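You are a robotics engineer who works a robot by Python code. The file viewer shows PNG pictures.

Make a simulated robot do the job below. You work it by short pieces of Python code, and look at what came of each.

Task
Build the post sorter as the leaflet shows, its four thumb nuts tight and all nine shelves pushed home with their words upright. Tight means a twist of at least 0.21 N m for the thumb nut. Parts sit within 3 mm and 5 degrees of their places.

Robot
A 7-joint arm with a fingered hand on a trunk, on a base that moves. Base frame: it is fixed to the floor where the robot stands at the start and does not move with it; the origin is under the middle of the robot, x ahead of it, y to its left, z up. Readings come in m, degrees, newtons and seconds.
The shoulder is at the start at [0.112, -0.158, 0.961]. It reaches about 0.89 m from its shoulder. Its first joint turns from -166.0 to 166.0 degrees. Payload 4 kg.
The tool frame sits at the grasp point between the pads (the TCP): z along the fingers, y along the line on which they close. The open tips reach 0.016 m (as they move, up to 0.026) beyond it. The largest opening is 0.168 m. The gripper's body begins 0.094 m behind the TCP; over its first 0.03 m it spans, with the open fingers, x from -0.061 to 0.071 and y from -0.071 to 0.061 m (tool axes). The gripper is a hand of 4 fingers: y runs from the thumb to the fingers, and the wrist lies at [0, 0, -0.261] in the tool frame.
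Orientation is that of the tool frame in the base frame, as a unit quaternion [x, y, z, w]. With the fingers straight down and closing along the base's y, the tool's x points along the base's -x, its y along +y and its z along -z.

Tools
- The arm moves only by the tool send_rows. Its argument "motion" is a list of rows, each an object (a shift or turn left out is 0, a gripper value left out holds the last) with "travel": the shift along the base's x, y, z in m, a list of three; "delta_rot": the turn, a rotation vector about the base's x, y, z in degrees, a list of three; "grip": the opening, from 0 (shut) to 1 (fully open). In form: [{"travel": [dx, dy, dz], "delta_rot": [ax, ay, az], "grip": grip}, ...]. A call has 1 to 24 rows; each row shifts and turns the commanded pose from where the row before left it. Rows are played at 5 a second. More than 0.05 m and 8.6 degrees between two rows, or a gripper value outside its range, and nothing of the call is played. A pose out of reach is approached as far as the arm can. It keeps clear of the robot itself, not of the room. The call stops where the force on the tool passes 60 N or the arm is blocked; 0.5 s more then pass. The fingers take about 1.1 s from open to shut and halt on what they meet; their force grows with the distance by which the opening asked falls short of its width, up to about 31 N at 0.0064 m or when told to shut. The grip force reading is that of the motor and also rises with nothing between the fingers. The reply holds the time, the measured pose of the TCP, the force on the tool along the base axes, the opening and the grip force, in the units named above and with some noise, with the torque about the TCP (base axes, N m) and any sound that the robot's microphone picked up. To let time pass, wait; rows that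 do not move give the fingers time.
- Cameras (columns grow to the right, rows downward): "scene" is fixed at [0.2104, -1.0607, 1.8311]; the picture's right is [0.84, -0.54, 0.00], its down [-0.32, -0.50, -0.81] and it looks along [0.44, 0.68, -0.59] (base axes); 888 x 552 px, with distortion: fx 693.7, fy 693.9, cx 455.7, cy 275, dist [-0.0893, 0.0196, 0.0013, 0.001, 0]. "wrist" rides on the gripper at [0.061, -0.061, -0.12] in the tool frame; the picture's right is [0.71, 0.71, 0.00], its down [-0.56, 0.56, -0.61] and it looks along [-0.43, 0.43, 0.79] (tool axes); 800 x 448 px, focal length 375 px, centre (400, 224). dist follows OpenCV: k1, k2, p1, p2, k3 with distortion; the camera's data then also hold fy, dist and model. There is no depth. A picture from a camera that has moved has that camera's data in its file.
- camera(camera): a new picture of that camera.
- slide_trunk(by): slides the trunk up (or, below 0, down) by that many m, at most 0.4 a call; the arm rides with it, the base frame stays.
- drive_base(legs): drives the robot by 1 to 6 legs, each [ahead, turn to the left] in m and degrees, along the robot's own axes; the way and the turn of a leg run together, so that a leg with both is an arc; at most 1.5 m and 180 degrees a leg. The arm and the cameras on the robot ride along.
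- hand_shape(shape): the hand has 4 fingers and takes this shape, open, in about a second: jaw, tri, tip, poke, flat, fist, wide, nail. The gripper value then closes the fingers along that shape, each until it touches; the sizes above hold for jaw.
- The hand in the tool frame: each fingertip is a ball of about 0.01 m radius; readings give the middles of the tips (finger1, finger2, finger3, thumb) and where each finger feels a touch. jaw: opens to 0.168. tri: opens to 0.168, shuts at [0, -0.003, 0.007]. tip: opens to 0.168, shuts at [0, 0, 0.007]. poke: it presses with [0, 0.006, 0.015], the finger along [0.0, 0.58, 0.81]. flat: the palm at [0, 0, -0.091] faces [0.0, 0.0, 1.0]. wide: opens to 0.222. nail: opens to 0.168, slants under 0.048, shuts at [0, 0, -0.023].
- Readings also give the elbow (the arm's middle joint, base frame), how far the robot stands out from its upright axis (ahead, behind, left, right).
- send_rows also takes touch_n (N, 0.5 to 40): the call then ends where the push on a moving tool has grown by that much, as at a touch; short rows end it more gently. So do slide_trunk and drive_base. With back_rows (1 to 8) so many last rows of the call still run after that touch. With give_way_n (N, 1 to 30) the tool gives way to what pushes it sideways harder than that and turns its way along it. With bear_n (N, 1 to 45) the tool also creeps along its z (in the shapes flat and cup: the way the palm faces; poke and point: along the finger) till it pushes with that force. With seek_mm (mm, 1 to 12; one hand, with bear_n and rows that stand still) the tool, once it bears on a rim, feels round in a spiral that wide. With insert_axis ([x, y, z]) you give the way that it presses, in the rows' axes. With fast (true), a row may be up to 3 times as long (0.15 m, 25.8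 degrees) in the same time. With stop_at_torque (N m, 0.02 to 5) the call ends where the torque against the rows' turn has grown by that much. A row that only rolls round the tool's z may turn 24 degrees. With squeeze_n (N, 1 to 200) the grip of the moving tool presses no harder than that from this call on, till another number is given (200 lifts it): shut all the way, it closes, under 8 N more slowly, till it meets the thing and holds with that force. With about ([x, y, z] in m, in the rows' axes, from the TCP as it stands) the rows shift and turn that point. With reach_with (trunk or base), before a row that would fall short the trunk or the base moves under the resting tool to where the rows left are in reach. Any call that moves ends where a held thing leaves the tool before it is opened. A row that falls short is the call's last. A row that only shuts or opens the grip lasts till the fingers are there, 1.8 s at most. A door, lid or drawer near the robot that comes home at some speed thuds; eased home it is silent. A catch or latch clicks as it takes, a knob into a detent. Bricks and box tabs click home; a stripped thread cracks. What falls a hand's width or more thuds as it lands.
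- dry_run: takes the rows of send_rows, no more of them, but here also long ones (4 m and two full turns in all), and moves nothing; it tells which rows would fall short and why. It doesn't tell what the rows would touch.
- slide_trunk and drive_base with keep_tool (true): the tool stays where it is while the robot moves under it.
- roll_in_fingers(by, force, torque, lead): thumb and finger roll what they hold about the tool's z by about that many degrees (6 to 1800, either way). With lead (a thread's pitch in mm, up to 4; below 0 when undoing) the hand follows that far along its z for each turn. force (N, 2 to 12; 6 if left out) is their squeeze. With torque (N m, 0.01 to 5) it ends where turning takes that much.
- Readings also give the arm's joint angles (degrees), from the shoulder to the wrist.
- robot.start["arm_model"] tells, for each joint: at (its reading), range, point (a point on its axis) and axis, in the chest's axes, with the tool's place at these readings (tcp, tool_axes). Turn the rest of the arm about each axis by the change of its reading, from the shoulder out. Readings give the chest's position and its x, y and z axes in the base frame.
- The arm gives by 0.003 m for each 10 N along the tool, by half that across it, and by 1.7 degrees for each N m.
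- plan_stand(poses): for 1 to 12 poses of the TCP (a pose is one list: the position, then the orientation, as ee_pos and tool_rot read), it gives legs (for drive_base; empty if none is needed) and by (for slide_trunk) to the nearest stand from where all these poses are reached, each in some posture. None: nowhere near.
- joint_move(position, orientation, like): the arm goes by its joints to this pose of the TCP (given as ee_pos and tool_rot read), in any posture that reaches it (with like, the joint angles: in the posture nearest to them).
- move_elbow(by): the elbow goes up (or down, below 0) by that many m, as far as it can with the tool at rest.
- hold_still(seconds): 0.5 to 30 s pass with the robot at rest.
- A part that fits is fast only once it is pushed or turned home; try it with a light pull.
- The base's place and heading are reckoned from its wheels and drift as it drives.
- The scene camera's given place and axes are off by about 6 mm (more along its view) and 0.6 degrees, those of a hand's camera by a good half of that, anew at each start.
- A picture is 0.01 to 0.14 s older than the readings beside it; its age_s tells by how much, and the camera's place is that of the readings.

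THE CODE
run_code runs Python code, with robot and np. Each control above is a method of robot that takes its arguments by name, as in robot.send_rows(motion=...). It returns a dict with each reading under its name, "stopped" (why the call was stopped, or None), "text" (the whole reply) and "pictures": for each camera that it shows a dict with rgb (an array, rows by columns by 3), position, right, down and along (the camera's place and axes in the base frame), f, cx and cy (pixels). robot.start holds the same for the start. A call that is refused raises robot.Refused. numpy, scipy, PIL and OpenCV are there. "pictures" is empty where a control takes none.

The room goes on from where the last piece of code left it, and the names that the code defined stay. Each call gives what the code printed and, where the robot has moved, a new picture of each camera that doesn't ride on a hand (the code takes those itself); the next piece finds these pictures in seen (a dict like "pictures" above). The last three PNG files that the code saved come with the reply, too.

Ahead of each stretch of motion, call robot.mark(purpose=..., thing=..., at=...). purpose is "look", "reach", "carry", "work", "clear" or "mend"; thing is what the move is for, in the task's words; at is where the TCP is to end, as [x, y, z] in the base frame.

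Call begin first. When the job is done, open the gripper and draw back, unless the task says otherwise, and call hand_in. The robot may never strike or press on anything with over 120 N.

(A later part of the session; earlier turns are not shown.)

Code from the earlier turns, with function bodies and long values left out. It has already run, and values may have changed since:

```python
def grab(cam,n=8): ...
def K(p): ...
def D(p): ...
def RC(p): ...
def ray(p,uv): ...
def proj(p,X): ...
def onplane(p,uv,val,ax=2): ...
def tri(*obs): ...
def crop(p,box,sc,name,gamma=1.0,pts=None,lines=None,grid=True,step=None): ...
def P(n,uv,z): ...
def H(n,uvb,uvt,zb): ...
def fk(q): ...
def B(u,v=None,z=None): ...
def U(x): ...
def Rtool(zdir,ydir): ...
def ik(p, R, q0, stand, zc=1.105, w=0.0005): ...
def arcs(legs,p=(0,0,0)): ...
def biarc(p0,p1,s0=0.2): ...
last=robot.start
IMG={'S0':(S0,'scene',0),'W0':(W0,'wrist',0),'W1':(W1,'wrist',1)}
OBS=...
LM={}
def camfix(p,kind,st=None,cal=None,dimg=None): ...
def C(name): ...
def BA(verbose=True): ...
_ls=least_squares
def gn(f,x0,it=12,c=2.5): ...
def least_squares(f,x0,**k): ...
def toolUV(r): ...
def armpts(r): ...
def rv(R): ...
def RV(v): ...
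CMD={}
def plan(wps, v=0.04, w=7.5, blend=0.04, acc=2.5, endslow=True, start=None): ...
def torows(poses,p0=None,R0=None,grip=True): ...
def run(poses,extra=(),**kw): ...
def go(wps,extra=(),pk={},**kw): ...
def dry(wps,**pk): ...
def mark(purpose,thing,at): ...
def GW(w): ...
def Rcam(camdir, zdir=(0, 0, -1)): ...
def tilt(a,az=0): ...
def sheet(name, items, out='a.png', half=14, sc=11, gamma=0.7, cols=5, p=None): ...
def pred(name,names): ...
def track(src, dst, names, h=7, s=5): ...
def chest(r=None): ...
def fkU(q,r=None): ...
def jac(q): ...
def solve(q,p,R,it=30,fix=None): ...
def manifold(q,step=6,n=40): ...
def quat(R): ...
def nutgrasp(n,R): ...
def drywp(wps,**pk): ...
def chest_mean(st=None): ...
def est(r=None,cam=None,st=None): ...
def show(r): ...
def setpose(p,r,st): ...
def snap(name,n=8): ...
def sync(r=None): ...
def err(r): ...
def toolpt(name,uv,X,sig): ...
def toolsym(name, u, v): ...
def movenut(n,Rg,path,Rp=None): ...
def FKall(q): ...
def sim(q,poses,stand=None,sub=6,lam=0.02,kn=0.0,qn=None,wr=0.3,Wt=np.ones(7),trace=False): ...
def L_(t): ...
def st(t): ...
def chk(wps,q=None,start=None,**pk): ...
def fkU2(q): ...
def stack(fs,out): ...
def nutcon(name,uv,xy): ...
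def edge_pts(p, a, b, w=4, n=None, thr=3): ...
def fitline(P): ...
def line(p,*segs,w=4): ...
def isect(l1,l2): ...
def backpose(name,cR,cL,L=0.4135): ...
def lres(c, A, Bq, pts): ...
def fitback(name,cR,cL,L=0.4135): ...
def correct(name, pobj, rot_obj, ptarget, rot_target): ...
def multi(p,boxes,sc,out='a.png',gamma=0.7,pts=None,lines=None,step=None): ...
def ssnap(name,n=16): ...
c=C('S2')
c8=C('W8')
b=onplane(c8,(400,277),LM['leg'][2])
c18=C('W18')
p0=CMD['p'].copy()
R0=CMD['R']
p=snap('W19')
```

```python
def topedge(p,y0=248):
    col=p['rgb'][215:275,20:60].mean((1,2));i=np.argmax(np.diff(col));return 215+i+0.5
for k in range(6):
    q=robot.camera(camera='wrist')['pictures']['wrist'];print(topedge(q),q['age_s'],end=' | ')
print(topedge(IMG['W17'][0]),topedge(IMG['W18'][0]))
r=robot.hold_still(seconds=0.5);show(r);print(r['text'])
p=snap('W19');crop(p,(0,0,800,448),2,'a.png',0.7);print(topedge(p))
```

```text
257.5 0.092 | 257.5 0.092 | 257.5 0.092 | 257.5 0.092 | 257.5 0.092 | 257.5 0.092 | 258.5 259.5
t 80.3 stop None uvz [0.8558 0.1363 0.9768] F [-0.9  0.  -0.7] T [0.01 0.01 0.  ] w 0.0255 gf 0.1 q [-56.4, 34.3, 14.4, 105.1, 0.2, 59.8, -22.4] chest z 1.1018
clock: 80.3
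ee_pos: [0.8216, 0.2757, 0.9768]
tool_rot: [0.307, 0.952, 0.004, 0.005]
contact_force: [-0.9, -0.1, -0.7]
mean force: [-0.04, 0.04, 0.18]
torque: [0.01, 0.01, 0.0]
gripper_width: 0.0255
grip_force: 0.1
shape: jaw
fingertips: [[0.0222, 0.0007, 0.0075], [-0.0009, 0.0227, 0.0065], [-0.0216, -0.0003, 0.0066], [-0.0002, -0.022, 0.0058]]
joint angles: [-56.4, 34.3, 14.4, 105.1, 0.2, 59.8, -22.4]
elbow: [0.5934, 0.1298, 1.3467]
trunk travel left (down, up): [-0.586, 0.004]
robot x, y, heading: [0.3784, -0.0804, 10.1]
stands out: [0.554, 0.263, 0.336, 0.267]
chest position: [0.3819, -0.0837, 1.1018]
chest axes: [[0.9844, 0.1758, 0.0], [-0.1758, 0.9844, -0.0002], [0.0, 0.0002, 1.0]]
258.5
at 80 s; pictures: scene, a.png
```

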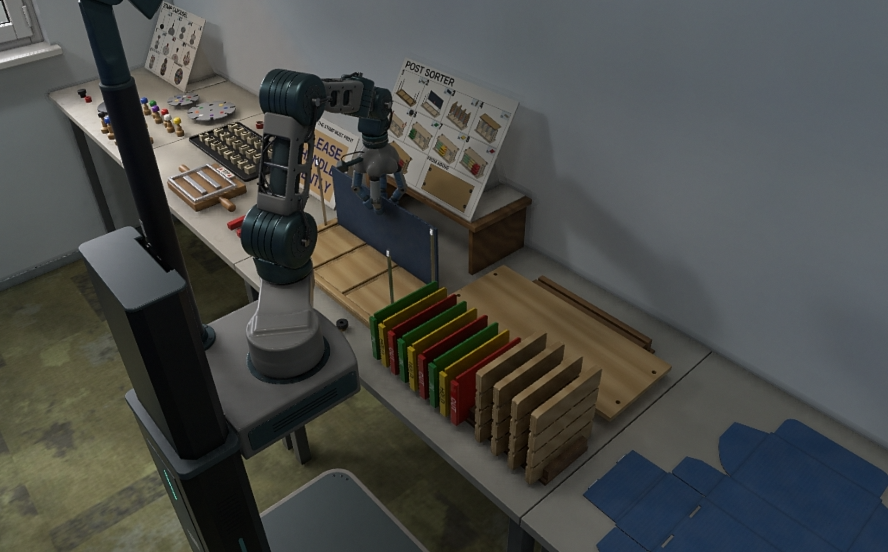

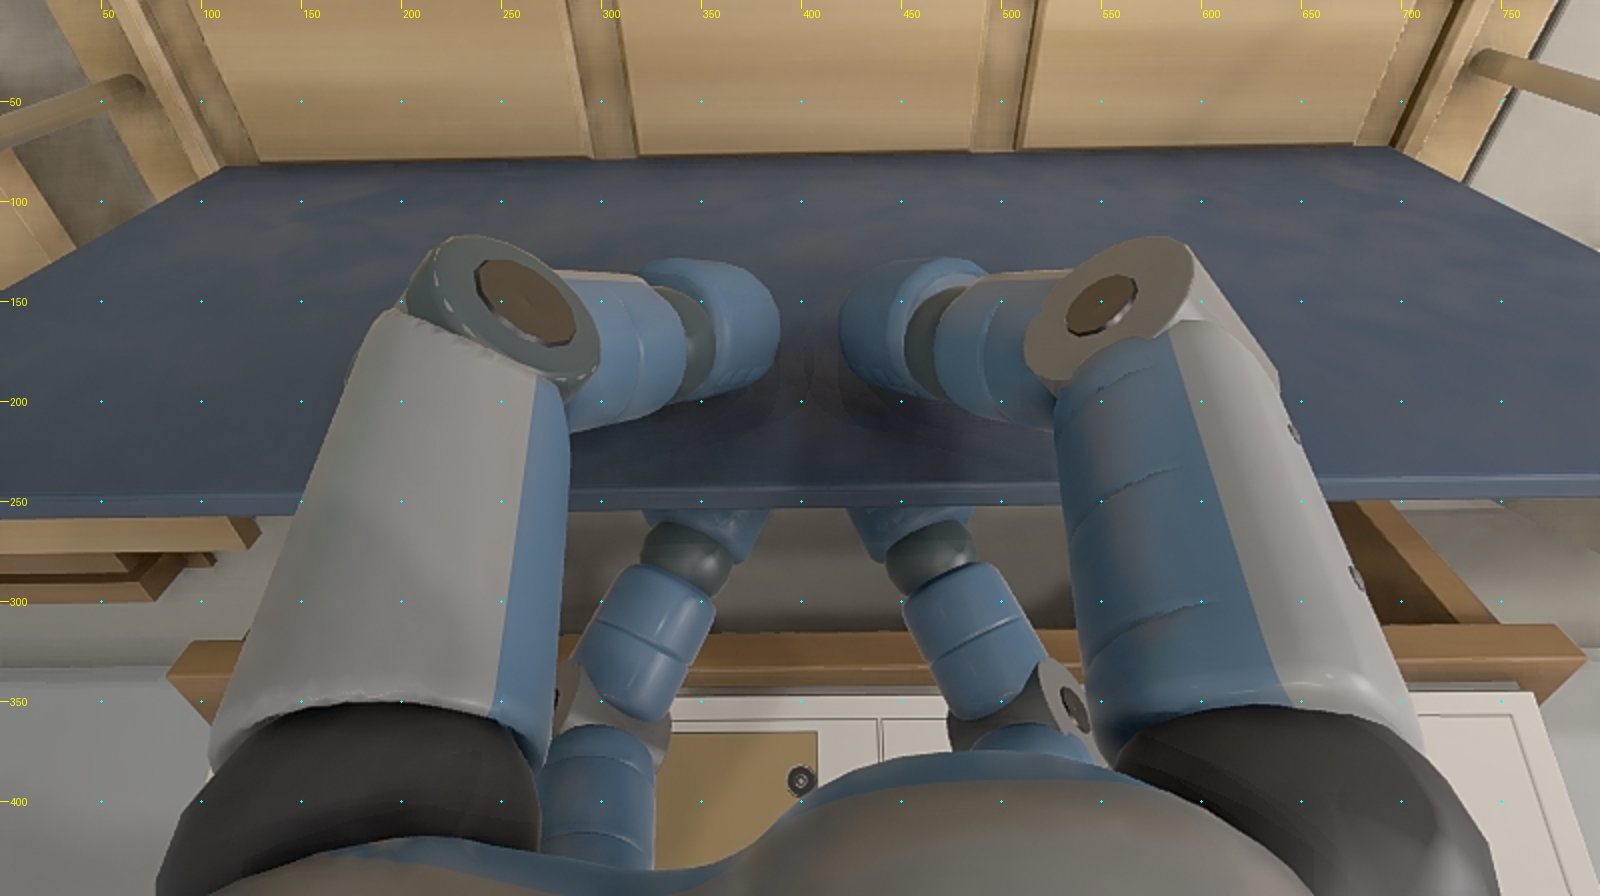

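```python
c=C('S0')
for uv in [(480,375.5),(497.5,388),(516.5,402),(536,417.5),(546,332.7),(564,344),(582.5,356),(601.3,368.3)]: print(onplane(c,uv,0.983))
print(onplane(c,(529,484),0.806),onplane(c,(479.5,442),0.806))
RU=RV([0,0,0.6])@Rcam([0,1,0]);RB=RV([0,0,0.6])@Rcam([-1,0,0])
w=[(CMD['p']+[0,0,0.04],RB,GW(0.03)),([0.85,0.11,1.065],RB,GW(0.035)),([0.78,-0.15,1.065],RV([0,0,-45])@RB),([0.705,-0.49,1.055],RU,GW(0.04))]
chk(w);drywp(w)
mark('reach','upright',[0.705,-0.46,0.98])
r=go(w,pk=dict(blend=0.02),extra=[{}])
p=snap('W20');crop(p,(0,0,800,448),2,'a.png',0.7)
```

```text
[ 0.6259 -0.4616  0.983 ]
[ 0.6274 -0.5033  0.983 ]
[ 0.6283 -0.5474  0.983 ]
[ 0.6274 -0.5924  0.983 ]
[ 0.7932 -0.4629  0.983 ]
[ 0.7945 -0.5061  0.983 ]
[ 0.7949 -0.5494  0.983 ]
[ 0.7952 -0.592   0.983 ]
[ 0.6273 -0.5912  0.806 ] [ 0.6276 -0.4622  0.806 ]
rows 20 end [  3.  68.   8.  97.  -0.  75. -27.] err 0.0 
  min [-56.  33. -16.  97.  -0.  63. -32.] max [  3.  71.  14. 121.   0.  76. -22.]
every row is in reach
t 85.0 stop None uvz [ 0.705  -0.4929  1.0544] F [-0.1 -0.3  0.4] T [ 0.03 -0.01  0.02] w 0.0402 gf 0.0 q [6.4, 64.8, 6.3, 99.6, -0.4, 73.9, -25.5] chest z 1.1021
   est [ 0.7055 -0.4921  1.0541] est-cmd mm [ 0.5 -2.1 -0.9] deg [-0.21 -0.25 -0.31]
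   >> ["joints allow a turn about the tool's z of: [200.0, -150.0]"]
at 85 s; pictures: scene, a.png
```

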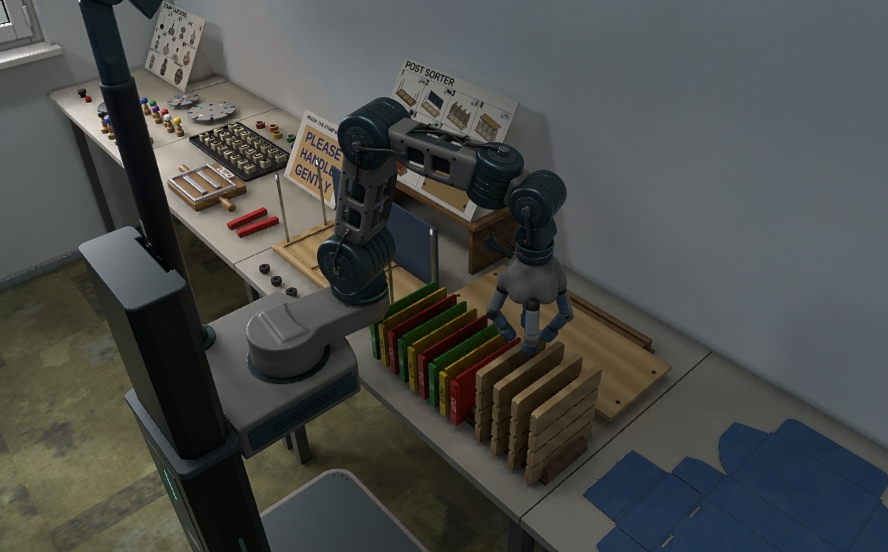

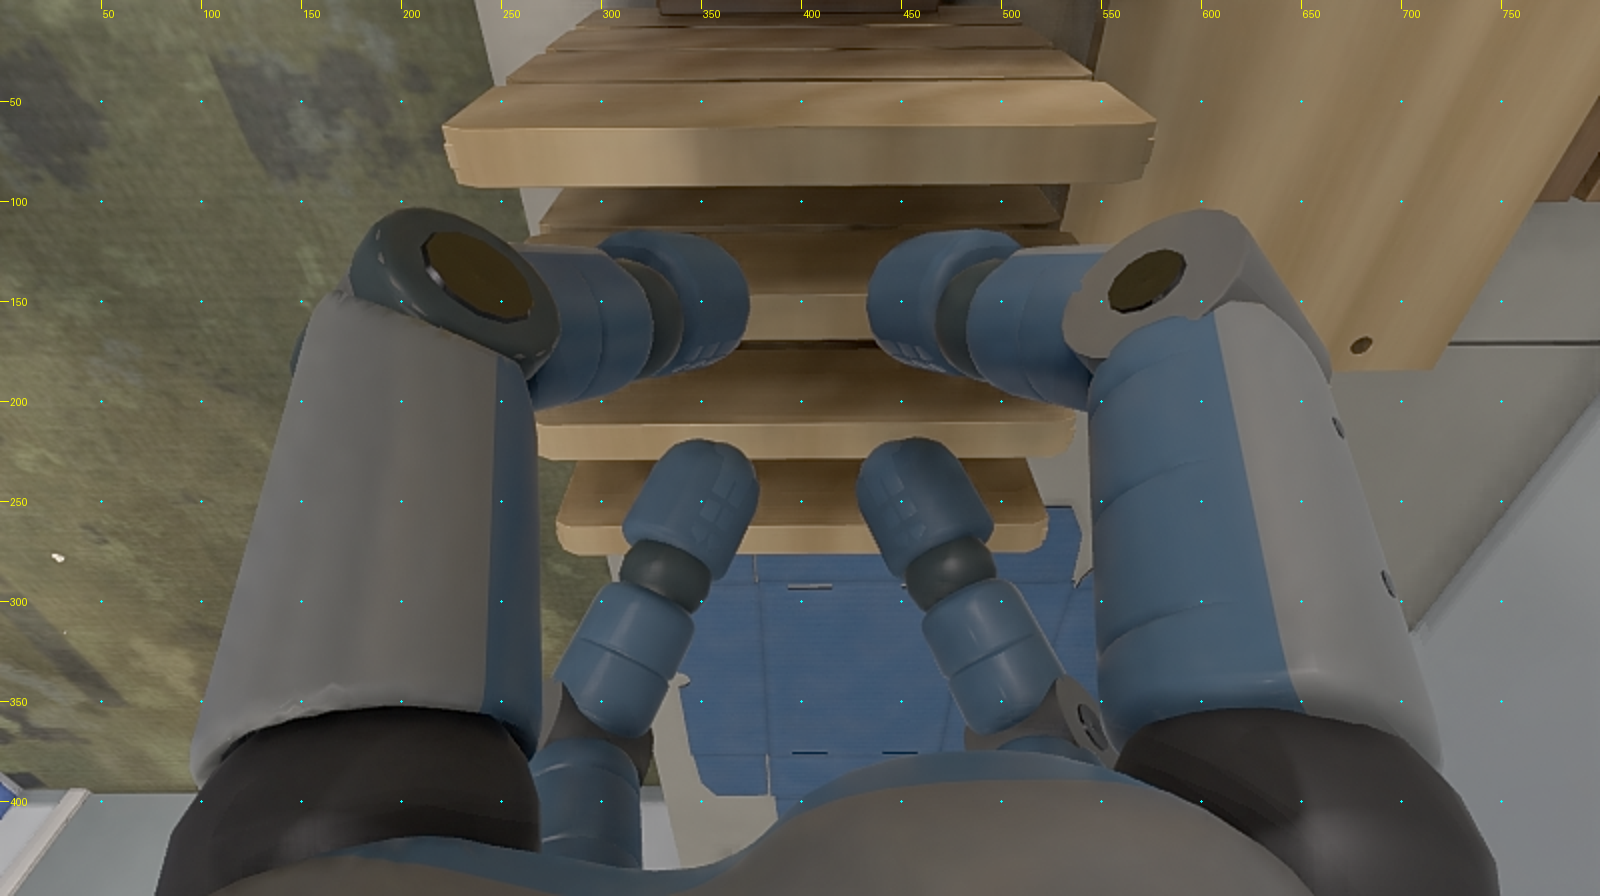

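```python
p=IMG['W20'][0];c=C('W20')
multi(p,[(210,0,330,110),(480,0,600,110)],6.5,'a.png')
print(pred('W20',['hBR','tBR']))
ls=[line(p,((240,63),(560,60.5)),w=3),line(p,((245,93.5),(550,92)),w=3),line(p,((380,147),(428,147)),w=3),line(p,((380,170),(428,170)),w=3),line(p,((280,211.5),(525,210)),w=3),line(p,((280,229.5),(320,229.5)),((385,229),(420,229)),w=3),line(p,((285,262),(305,262)),((385,262),(425,262)),w=3),line(p,((290,277),(310,277)),((385,276.5),(425,276.5)),w=3)]
for z in (0.980,0.984):
  print(z)
  for l in ls:
    a=onplane(c,(300,-(l[0]*300+l[2])/l[1]),z);b=onplane(c,(500,-(l[0]*500+l[2])/l[1]),z);print((a+b)/2,np.degrees(np.arctan2(b[1]-a[1],b[0]-a[0])).round(2))
  print(onplane(c,(221,62.5),z),onplane(c,(577.5,60),z),onplane(c,(277.5,262),z),onplane(c,(523.5,261),z))
```

```text
{'hBR': array([680.5994, 170.8588]), 'tBR': array([715.5943, 183.2504])}
0.98
[ 0.7041 -0.4565  0.98  ] 0.45
[ 0.7042 -0.4708  0.98  ] 0.48
[ 0.7043 -0.5014  0.98  ] 0.41
[ 0.7044 -0.5161  0.98  ] 0.23
[ 0.7045 -0.5465  0.98  ] 0.51
[ 0.7046 -0.561   0.98  ] 0.52
[ 0.7048 -0.5918  0.98  ] 0.11
[ 0.7048 -0.6063  0.98  ] 0.28
[ 0.6166 -0.4566  0.98  ] [ 0.791  -0.4549  0.98  ] [ 0.6175 -0.5914  0.98  ] [ 0.7928 -0.5906  0.98  ]
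0.984
[ 0.7041 -0.4554  0.984 ] 0.45
[ 0.7042 -0.4695  0.984 ] 0.48
[ 0.7043 -0.4994  0.984 ] 0.41
[ 0.7044 -0.5138  0.984 ] 0.23
[ 0.7045 -0.5436  0.984 ] 0.51
[ 0.7045 -0.5578  0.984 ] 0.52
[ 0.7047 -0.5879  0.984 ] 0.11
[ 0.7048 -0.6021  0.984 ] 0.28
[ 0.6184 -0.4555  0.984 ] [ 0.7891 -0.4539  0.984 ] [ 0.6193 -0.5875  0.984 ] [ 0.7909 -0.5868  0.984 ]
at 85 s; pictures: a.png
```

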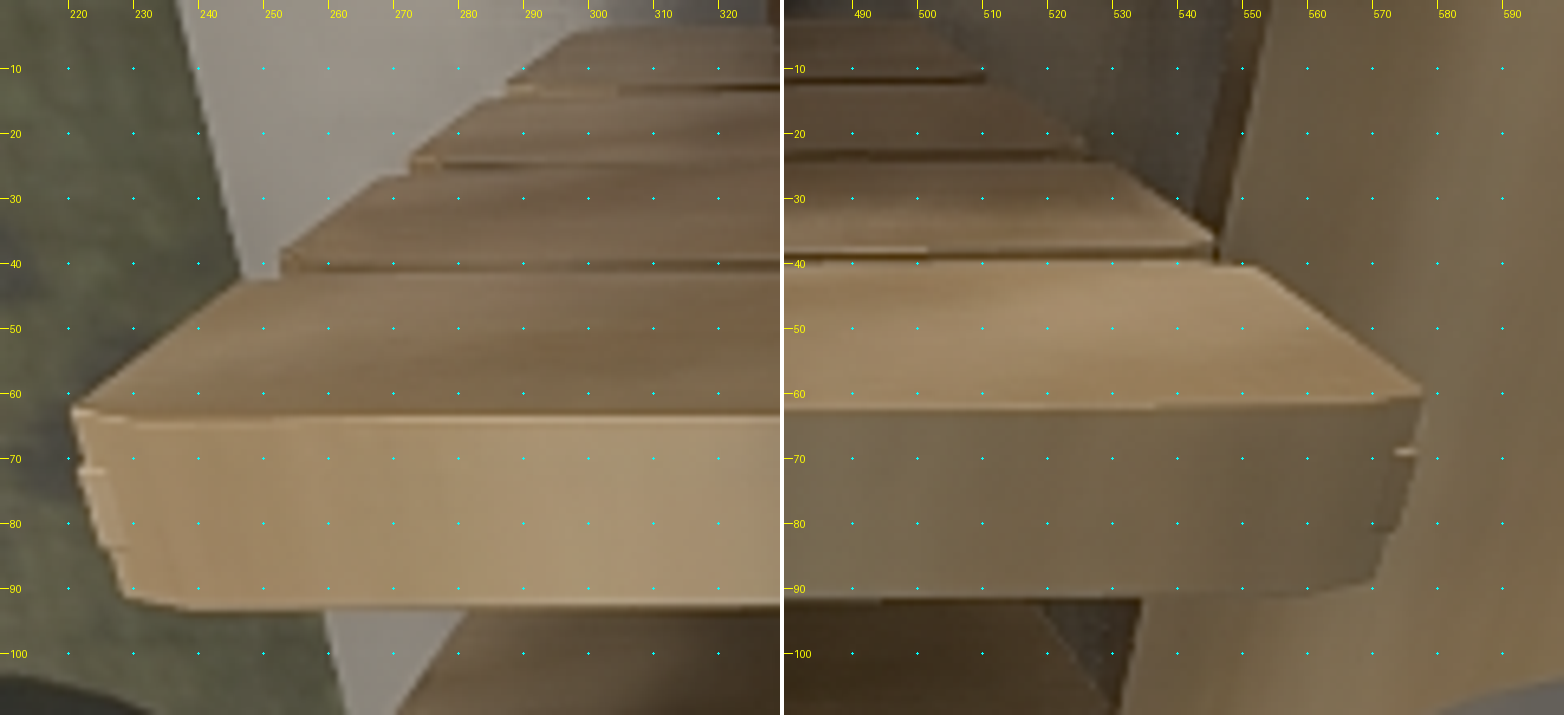

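```python
def soft_sync(k=0.5):
    p,R=est();CMD['p']=CMD['p']+k*(p-CMD['p']);CMD['R']=RV(k*rv(R@CMD['R'].T))@CMD['R']
soft_sync()
RU=RV([0,0,0.45])@Rcam([0,1,0])
r=go([([0.7038,-0.4607,1.016],RU,GW(0.029))],pk=dict(v=0.02),extra=[{}])
p=snap('W21');crop(p,(0,0,800,448),2,'a.png',0.7)
```

```text
t 86.3 stop None uvz [ 0.7018 -0.4589  1.017 ] F [-0.  -0.8 -0.7] T [-0.01 -0.03 -0.01] w 0.0315 gf 0.0 q [2.1, 68.6, 3.9, 110.0, -0.4, 65.8, -25.1] chest z 1.1021
   est [ 0.7026 -0.4595  1.017 ] est-cmd mm [-1.2  1.2  1. ] deg [-0.24 -0.29 -0.12]
   >> ["joints allow a turn about the tool's z of: [190.0, -150.0]"]
at 86 s; pictures: scene, a.png
```

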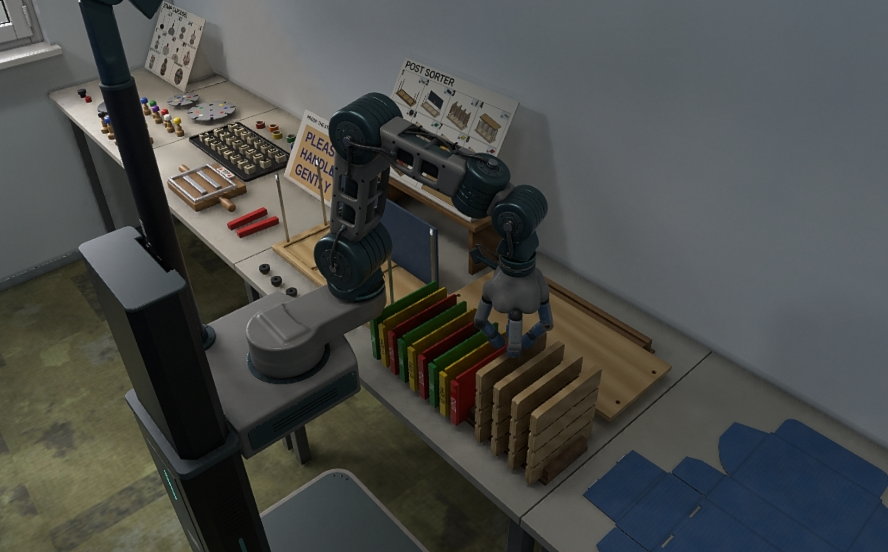

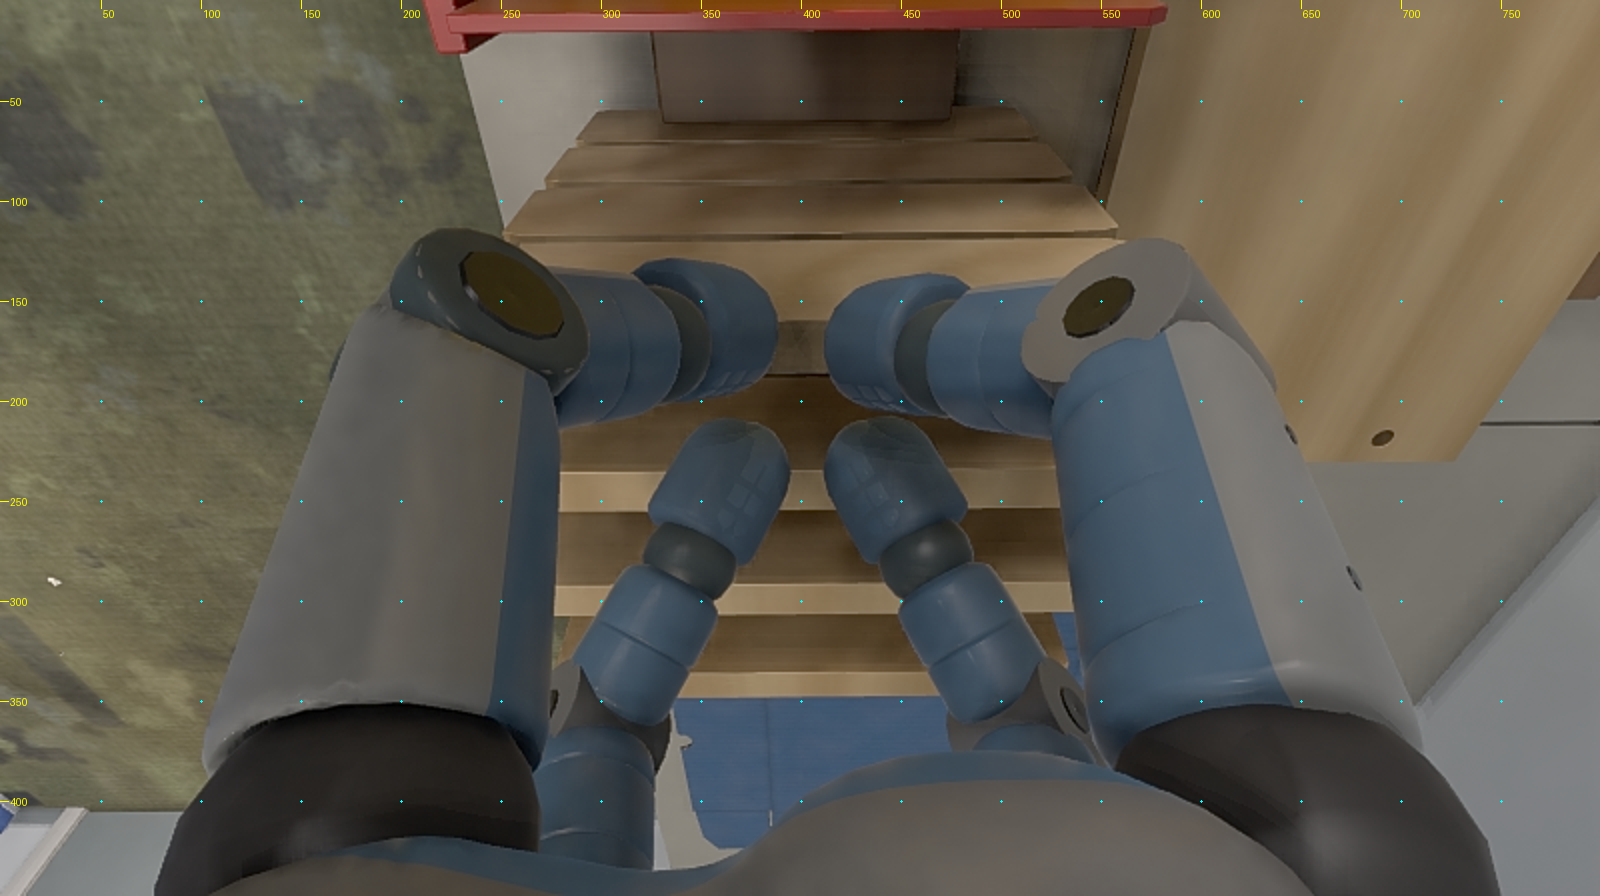

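```python
p=IMG['W21'][0];c21=C('W21');c20=C('W20')
l21=[line(p,((391,160),(409,160)),w=3),line(p,((385,186.5),(415,186.5)),w=3),line(p,((285,235.5),(325,235)),((485,233.5),(520,233.5)),w=3),line(p,((285,255.5),(320,255.5)),((490,254),(520,254)),w=3),line(p,((365,292),(440,291.5)),w=3),line(p,((365,307),(440,306.5)),w=3),line(p,((360,336),(450,335.5)),w=3),line(p,((345,348.5),(460,347.5)),w=3)]
def plane(c,l):
    n=np.cross(ray(c,(300,-(l[0]*300+l[2])/l[1])),ray(c,(500,-(l[0]*500+l[2])/l[1])));return n,n@c['position']
UE=[]
for a,b in zip(ls,l21):
    n1,d1=plane(c20,a);n2,d2=plane(c21,b);X=np.linalg.solve(np.array([n1,n2,[1,0,0]]),[d1,d2,0.704]);UE.append(X);print(X)
print(pred('W21',['hBR','tBR']))
multi(p,[(200,0,330,130),(480,0,610,130)],6,'a.png')
sheet('W21',dict(hBR=(691,218.5),tBR=(727.5,230)),'b1.png');sheet('W20',dict(hBR=(680,172),tBR=(716,184.5)),'b2.png');stack(['b1.png','b2.png'],'b.png')
```

```text
[ 0.704 -0.456  0.982]
[ 0.704  -0.4697  0.9833]
[ 0.704  -0.4995  0.9838]
[ 0.704  -0.5142  0.9834]
[ 0.704  -0.5432  0.9845]
[ 0.704  -0.5574  0.9845]
[ 0.704  -0.5876  0.9844]
[ 0.704  -0.6012  0.9849]
{'hBR': array([690.2567, 218.9806]), 'tBR': array([725.8091, 230.47  ])}
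at 86 s; pictures: a.png, b.png
```

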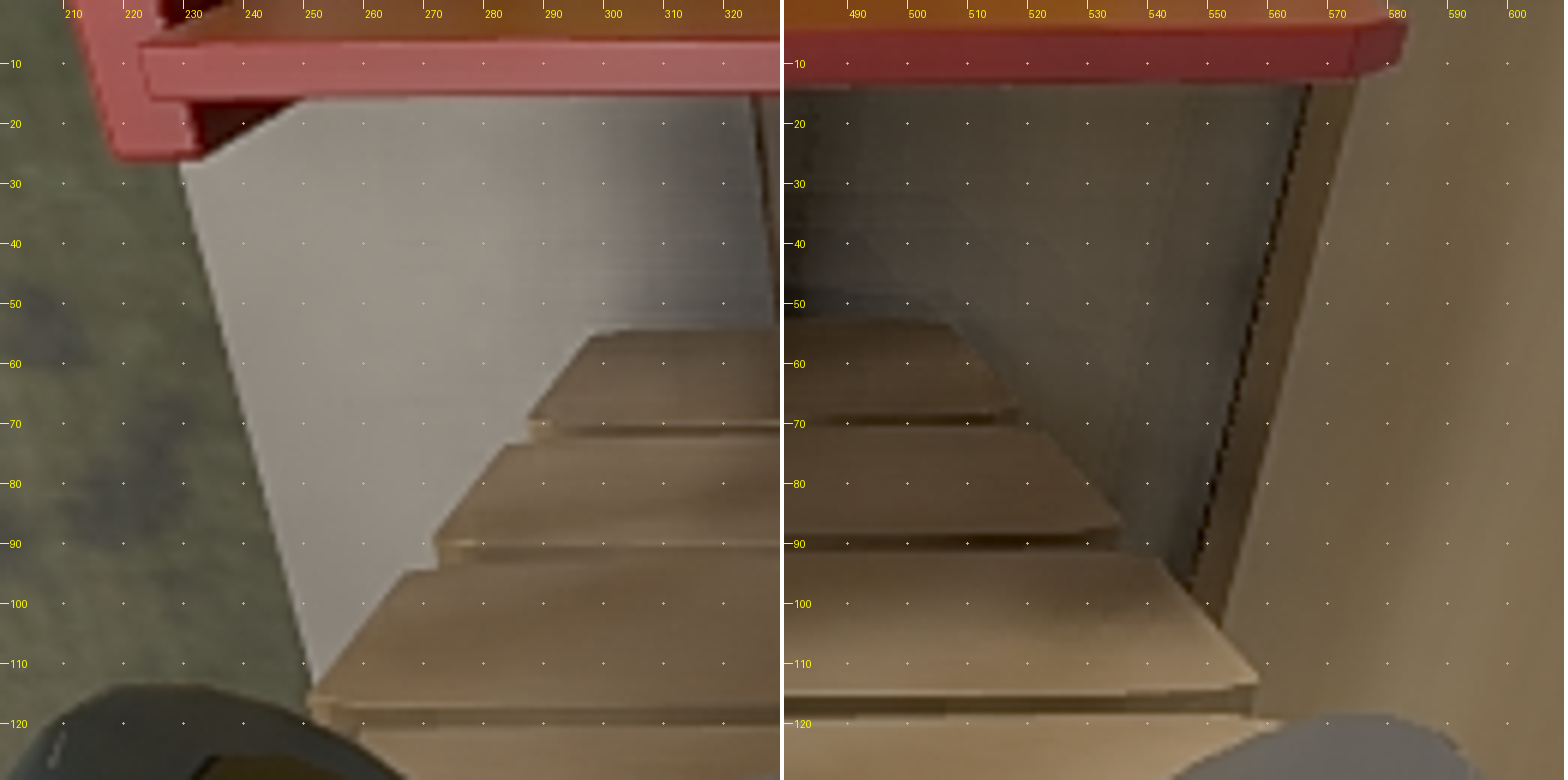

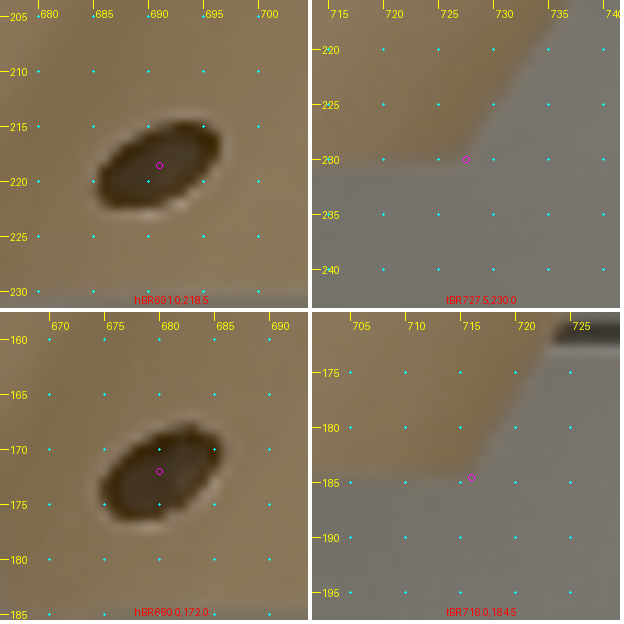

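```python
OBS['W20']=dict(hBR=(680.2,172.1),tBR=(715.8,184.5));OBS['W21']=dict(hBR=(691,218.5),tBR=(727.2,230.2))
UP=[np.array([0.7038+0.0004*i,-0.4624-0.044*i,0.985]) for i in range(4)]
def GU(v): return 0.7672-(v-0.137)*0.01143
GV=[0.3392,0.2044,0.0701,-0.0643]
sync()
g=UP[0]+[0,0,-0.0055]
r=go([(g+[0,0,0.018],RU),(g,RU)],pk=dict(v=0.008),touch_n=4)
if not r['stopped']:
    r=run([],extra=[dict(grip=0.0)])
def carrypath(i,k):
    g=UP[i]+[0,0,-0.0055];v=GV[k];u=GU(v)-0.008
    w=[(g+[0,0,0.05],RU),(g+[0.03,0.01,0.15],RU),([0.775,-0.30,1.19],RU),([0.775,-0.13,1.205],RU)]
    if k<2: w+=[([u,0.0,1.205],RU),([u,v-0.04,1.10],RU),([u,v,1.06],RU)]
    else: w+=[([u,v,1.205],RU),([u,v,1.1],RU)]
    return w+[([u,v,1.006],RU)]
w=carrypath(0,0)
for e in ([0,0,0],[0.3,0,0],[-0.3,0,0],[0,0.3,0],[0,-0.3,0]):
    chk([(a,RV(e)@b) for a,b in w])
```

```text
t 88.5 stop None uvz [ 0.7072 -0.4628  0.9769] F [-0.5  0.7  0. ] T [-0.04 -0.   -0.01] w 0.0297 gf 0.0 q [-1.2, 71.7, 9.8, 110.9, 0.2, 59.6, -25.4] chest z 1.1018
   est [ 0.7067 -0.4621  0.9775] est-cmd mm [ 2.9  0.3 -2. ] deg [ 0.23  0.14 -0.13]
   >> ["joints allow a turn about the tool's z of: [190.0, -150.0]"]
t 89.8 stop None uvz [ 0.7061 -0.4618  0.9779] F [-0.4 -0.1  0. ] T [-0.05  0.01  0.  ] w 0.0261 gf 30.9 q [-1.2, 71.7, 9.7, 110.9, 0.2, 59.6, -25.4] chest z 1.1018
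   est [ 0.7063 -0.4619  0.9783] est-cmd mm [ 2.5  0.5 -1.2] deg [ 0.11  0.16 -0.06]
   >> ['mean force: [-0.04, 0.12, 0.2]', 'touch: [[0.0144, 0.0037, 0.0056], [0.0035, 0.0145, 0.0049], [-0.0152, -0.0034, 0.0052], [-0.0038, -0.0136, 0.0057]]', "joints allow a turn about the tool's z of: [190.0, -150.0]"]
rows 29 end [-77.  30.  28.  79.  -0.  73.  92.] err 0.0 
  min [-77.  29. -17.  73.  -0.  62. -26.] max [  1.  72.  28. 110.   1. 104.  92.]
rows 29 end [-105.   59.   53.   36.   46.   90.   45.] err 0.0 
  min [-105.   33.  -20.   36.   -4.   62.  -26.] max [  6.  72.  53. 110.  46. 104.  68.]
rows 29 end [-109.   74.   53.   36.  -29.   90.  110.] err 0.0 
  min [-109.   38.  -19.   36.  -29.   62.  -26.] max [  3.  74.  53. 110.   8. 104. 110.]
rows 29 end [-107.   62.   53.   37.   39.   90.   51.] err 0.0 
  min [-107.   26.  -21.   37.   -4.   62.  -26.] max [ 12.  72.  53. 110.  39. 105.  72.]
rows 29 end [-112.   75.   54.   35.  -19.   91.  101.] err 0.0 
  min [-112.   31.  -22.   35.  -19.   62.  -26.] max [ 11.  75.  54. 110.   4. 104. 101.]
at 90 s; pictures: scene
```

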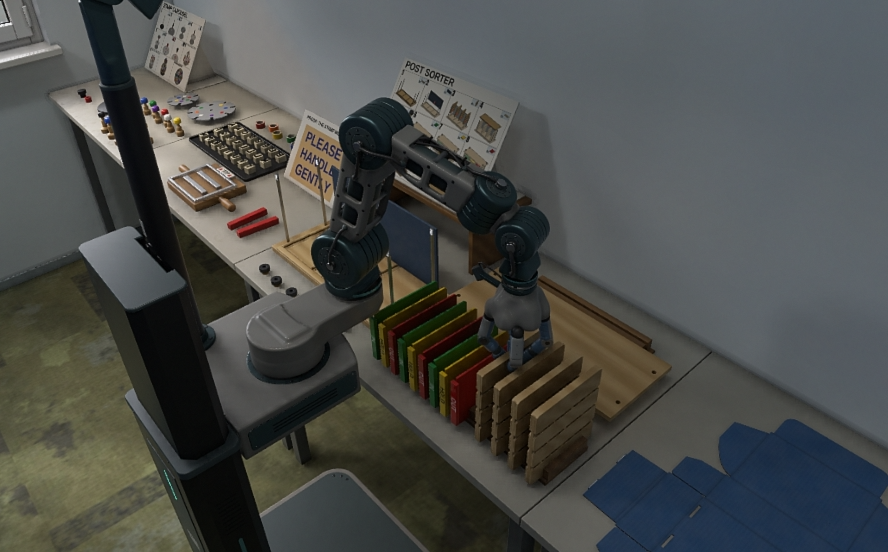

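```python
soft_sync(0.5)
def run(poses,extra=(),**kw):
    rows=torows(poses)+list(extra);r=None;allp=[(CMD['p'],CMD['R'],CMD.get('g',1))]+list(poses)
    nch=int(np.ceil(len(rows)/24));sz=int(np.ceil(len(rows)/nch))
    for i in range(0,len(rows),sz):
        r=robot.send_rows(motion=rows[i:i+sz],**kw)
        if r['stopped']: break
    show(r)
    if poses: CMD['p'],CMD['R'],CMD['g']=poses[-1]
    for e in extra:
        if 'grip' in e: CMD['g']=e['grip']
    if r['stopped'] and poses:
        pe,Re=est();best=None
        for (a,Ra,ga),(b,Rb,gb_) in zip(allp[:-1],allp[1:]):
            d=b-a;t=np.clip((pe-a)@d/max(d@d,1e-12),0,1);q=a+t*d;e=np.linalg.norm(q-pe)
            if best is None or e<=best[0]: best=(e,q,RV(t*rv(Rb@Ra.T))@Ra)
        CMD['p'],CMD['R']=best[1:]
    err(r)
    tx=[l for l in r['text'].split('\n') if l.split(':')[0] not in('clock','ee_pos','tool_rot','contact_force','torque','gripper_width','grip_force','shape','fingertips','joint angles','elbow','trunk travel left (down, up)','robot x, y, heading','stands out','chest position','chest axes',"joints allow a turn about the tool's z") and not l.startswith('stopped in')]
    if tx: print('   >>',tx)
    return r
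def carrypath(i,k):
    g=CMD['p'].copy() if i is None else UP[i]+[0,0,-0.0055];v=GV[k];u=GU(v)-0.008
    w=[(g+[0,0,0.06],RU),(g+[0.02,0.003,0.165],RU),([0.785,-0.30,1.195],RU),([0.785,-0.14,1.21],RU)]
    if k<2: w+=[([u,0.0,1.21],RU),([u,v-0.06,1.11],RU),([u,v,1.07],RU)]
    else: w+=[([u,v,1.21],RU),([u,v,1.1],RU)]
    return w+[([u,v,1.006],RU)]
def clear(w,lo,hi):
    ps=plan(w);tr=sim(last['joint angles'],ps,lam=0.005,trace=True,sub=3);m=[]
    for (p,R,_),q in zip(ps,tr):
        pts=fkU2(q)[2];S=np.r_[[pts[1]],np.linspace(pts[2],pts[3],5)]
        m.append(np.linalg.norm(S-np.clip(S,p+lo,p+hi),axis=1).min())
    print('min distance of shoulder axis points to the load',np.min(m).round(3),'row',np.argmin(m))
w=carrypath(None,0);clear(w,[-.085,-.007,-.17],[.085,.007,.01]);drywp(w)
mark('carry','upright',[GU(GV[0]),GV[0],0.99])
r=go(w,pk=dict(blend=0.03),extra=[{},{}])
p=snap('W22');crop(p,(0,0,800,448),2,'a.png',0.7)
```

```text
min distance of shoulder axis points to the load 0.144 row 15
every row is in reach
t 97.3 stop None uvz [0.7561 0.3378 1.0051] F [-0.3  0.7 -3.1] T [-0.03 -0.   -0.01] w 0.0251 gf 31.1 q [-71.4, 23.1, 25.9, 82.3, -0.7, 71.8, 94.2] chest z 1.1019
   est [0.7556 0.3385 1.0055] est-cmd mm [-1.2 -0.7 -0.5] deg [ 0.1   0.16 -0.12]
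   >> ['mean force: [0.14, 0.07, -2.45]', 'touch: [[0.0145, 0.0041, 0.0048], [0.0035, 0.0143, 0.0046], [-0.0141, -0.0033, 0.0051], [-0.004, -0.0139, 0.0045]]', "joints allow a turn about the tool's z of: [80.0, -280.0]"]
at 97 s; pictures: scene, a.png
```

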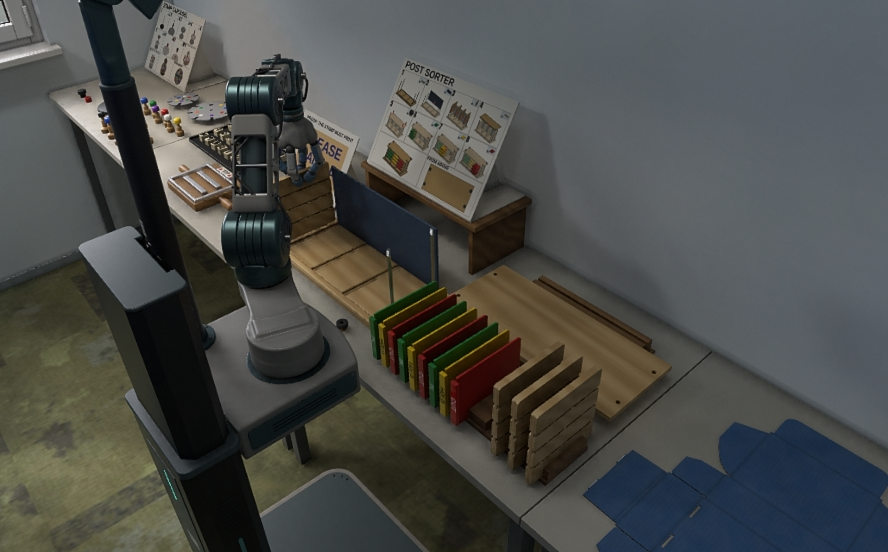

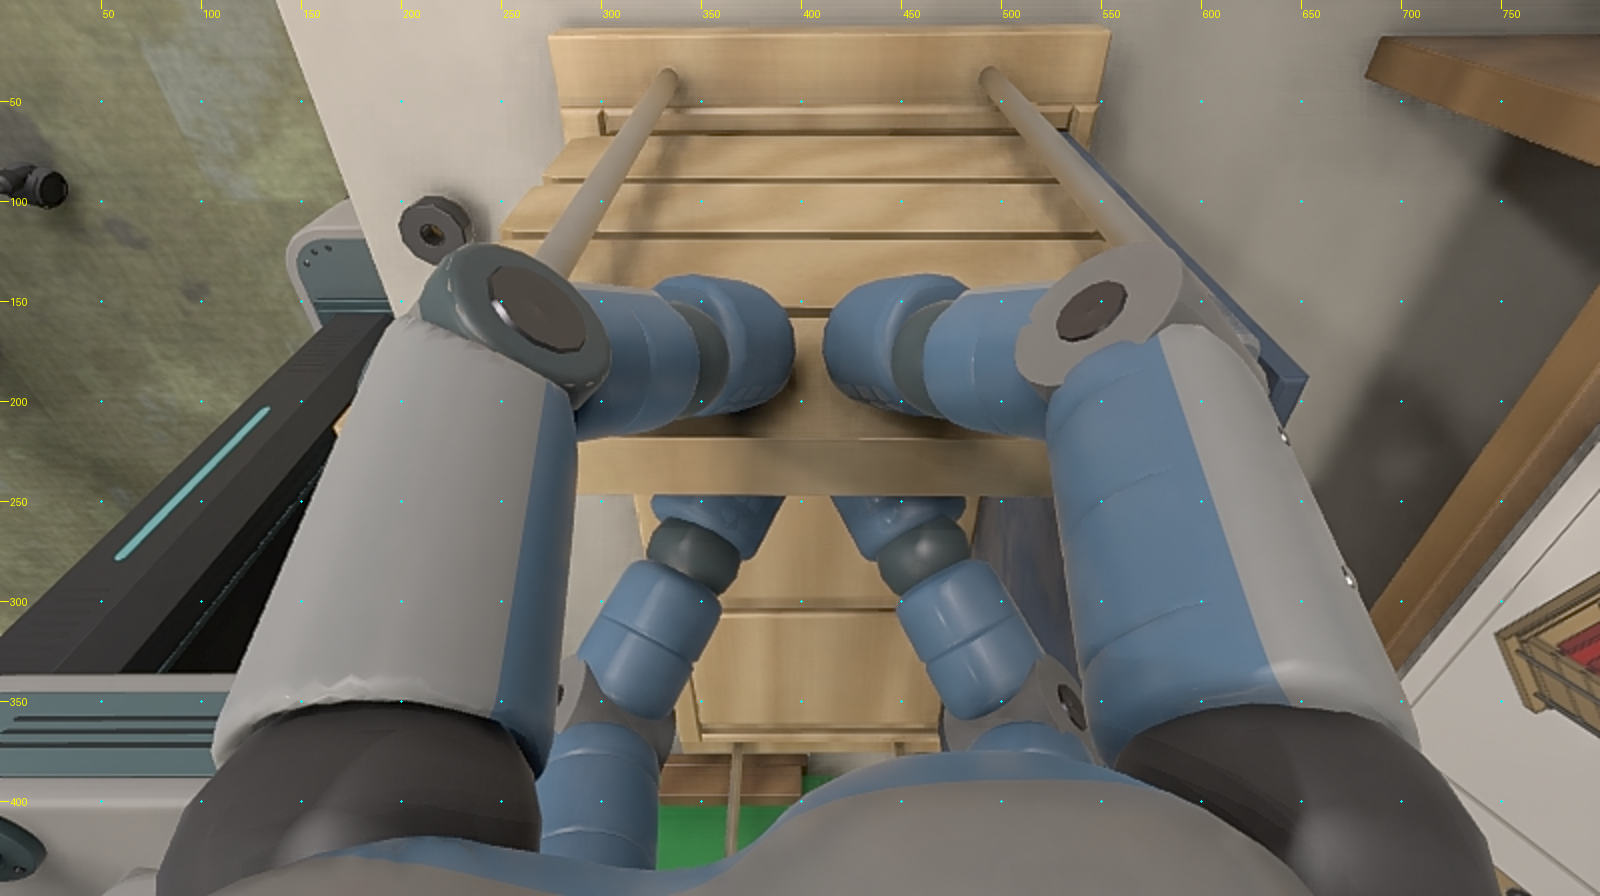

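```python
p=IMG['W22'][0]
multi(p,[(240,5,350,130),(480,5,590,130)],7,'a.png')
multi(p,[(610,160,670,225),(150,190,200,235),(180,90,250,140)],8,'b.png')
```

```text
at 97 s; pictures: a.png, b.png
```

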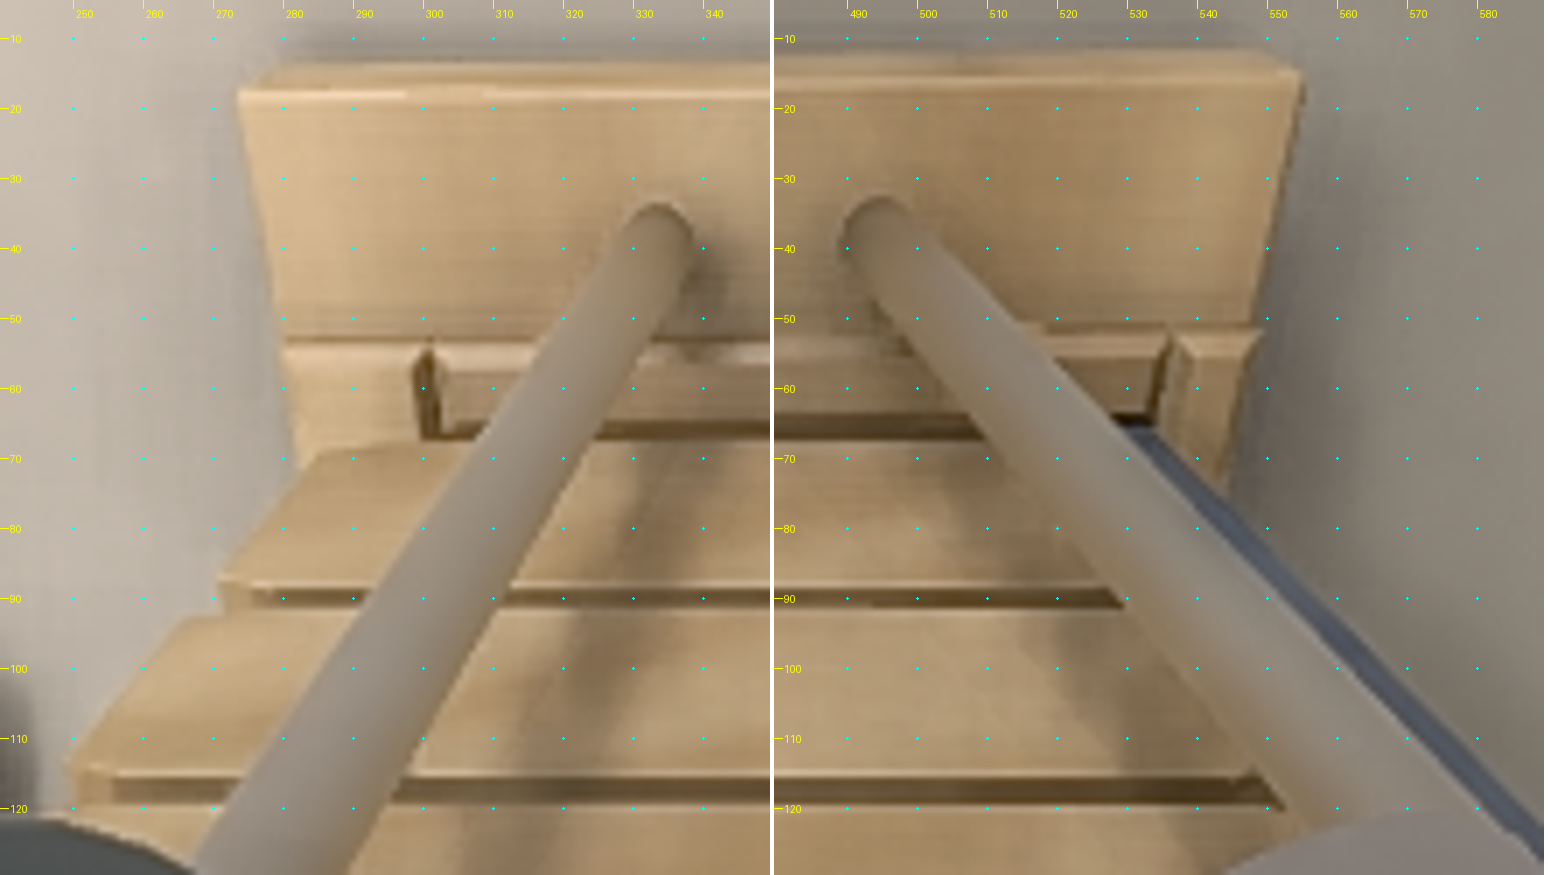

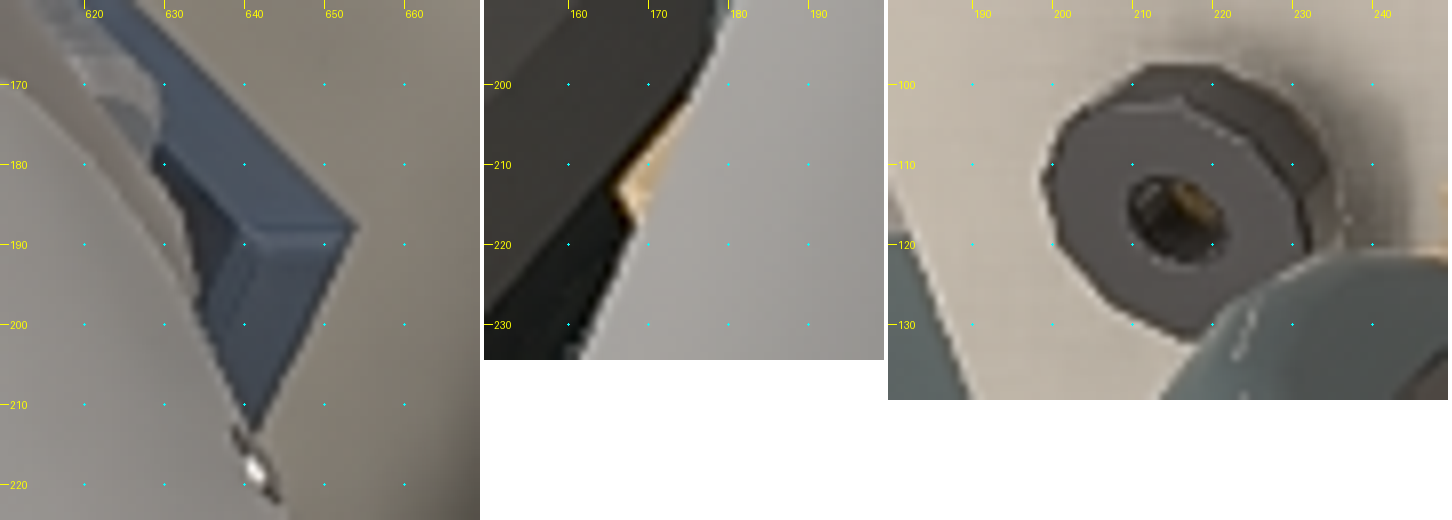

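```python
c=C('W22')
print('back TL rear',onplane(c,(653.8,187.8),0.8566,0),'front',onplane(c,(640,188.3),0.8506,0))
print('plate corners',onplane(c,(273.5,17.7),0.8182),onplane(c,(555,15),0.8182))
print('rod feet',onplane(c,(333.3,39),0.8182),onplane(c,(494.3,38),0.8182))
print('front rim top inner',onplane(c,(298.5,57),0.8242),'low',onplane(c,(300.7,53.5),0.8222),'rear rim top',onplane(c,(539.5,55.5),0.8242),onplane(c,(536.5,51.8),0.8222))
print('left rim top inner',onplane(c,(400,64.3),0.8242))
c=C('W21');vf=-0.4554
for uv in [(298.5,55),(507,53),(287.5,68.7),(518.5,67.7),(283.5,73.5),(523,71.5),(271.5,89),(536.5,87),(266,94.7),(541,92.5),(251,115),(558.7,112.7),(400,69),(400,89.3),(400,116),(400,160)]:
    print(uv,onplane(c,uv,vf+(uv[0]-403)/110*0.0007,1))
```

```text
back TL rear [0.8566 0.3439 0.9965] front [0.8506 0.344  0.9972]
plate corners [0.6619 0.3754 0.8182] [0.8659 0.3782 0.8182]
rod feet [0.7039 0.3615 0.8182] [0.8244 0.3627 0.8182]
front rim top inner [0.6772 0.3501 0.8242] low [0.6788 0.3521 0.8222] rear rim top [0.859  0.3521 0.8242] [0.8568 0.3542 0.8222]
left rim top inner [0.7539 0.3452 0.8242]
(298.5, 55) [ 0.6174 -0.4561  0.8012]
(507, 53) [ 0.793  -0.4547  0.798 ]
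(287.5, 68.7) [ 0.6171 -0.4561  0.8399]
(518.5, 67.7) [ 0.7918 -0.4547  0.8409]
(283.5, 73.5) [ 0.6168 -0.4562  0.8518]
(523, 71.5) [ 0.7926 -0.4546  0.8505]
(271.5, 89) [ 0.6168 -0.4562  0.8853]
(536.5, 87) [ 0.7924 -0.4546  0.8851]
(266, 94.7) [ 0.6161 -0.4563  0.896 ]
(541, 92.5) [ 0.7922 -0.4545  0.8958]
(251, 115) [ 0.6166 -0.4564  0.929 ]
(558.7, 112.7) [ 0.792  -0.4544  0.9296]
(400, 69) [ 0.7022 -0.4554  0.8424]
(400, 89.3) [ 0.7019 -0.4554  0.8877]
(400, 116) [ 0.7016 -0.4554  0.9323]
(400, 160) [ 0.7013 -0.4554  0.9834]
at 97 s; pictures: none, as the robot has not moved
```

```python
def fitup(name,ends,L=0.171,H=0.1785,dy=0,verbose=True):
    p=IMG[name][0];c=C(name);pt,Rt=p['tool']
    seg=lambda y,x0,x1,w=2:edge_pts(p,(x0,y+dy),(x1,y+dy),w)
    Eb=seg(67.5,345,470);Et=np.r_[seg(218.5,295,520,3)];Er=np.r_[seg(247,295,520,3)]
    Ee=[(sg,edge_pts(p,a,b,3,n=5)) for sg,a,b in ends]
    def f(x):
        R=RV(x[3:6]);P=lambda a,b,z:x[:3]+R@np.array([a,b,z])
        r=[lres(c,P(-1,.007,0),P(1,.007,0),Eb),lres(c,P(-1,.007,H),P(1,.007,H),Et)*0.6,lres(c,P(-1,-.007,H),P(1,-.007,H),Er)*0.6]
        for sg,E in Ee: r.append(lres(c,P(sg*L/2,.007,0),P(sg*L/2,.007,1),E))
        return np.r_[np.concatenate(r),(R[:,1]@(pt+Rt@[0,0.0003,0.005]-x[:3]))/0.0002]
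    o=_ls(f,np.r_[pt-[0,0,0.17],0,0,0.5],loss='cauchy',f_scale=0.5,x_scale=[.001]*3+[.2]*3)
    if verbose: print('upright',o.x,np.median(np.abs(o.fun)).round(2),'tcp',pt)
    return o.x
def upbox(x,L=0.171,H=0.1785):
    R=RV(x[3:6]);return [[x[:3]+R@np.array(q) for q in [(-L/2,.007,0),(L/2,.007,0),(L/2,.007,H),(L/2,-.007,H),(-L/2,-.007,H),(-L/2,.007,H),(-L/2,.007,0)]]]
OBS['W22']=dict(pBL=(554.5,15.5),iA_Lx=(0,0));del OBS['W22']
x=fitup('W22',[(-1,(283,71.5),(273,84.5)),(-1,(264.5,95),(252,110.5)),(-1,(174,202),(168,210))])
c=C('W22');crop(p,(140,0,680,260),3,'a.png',0.7,lines=[proj(c,np.array(l)) for l in upbox(x)])
```

```text
upright [ 0.7558  0.3397  0.8382  1.2154 -1.0459  0.7152] 0.1 tcp [0.7557 0.3384 1.0054]
at 97 s; pictures: a.png
```

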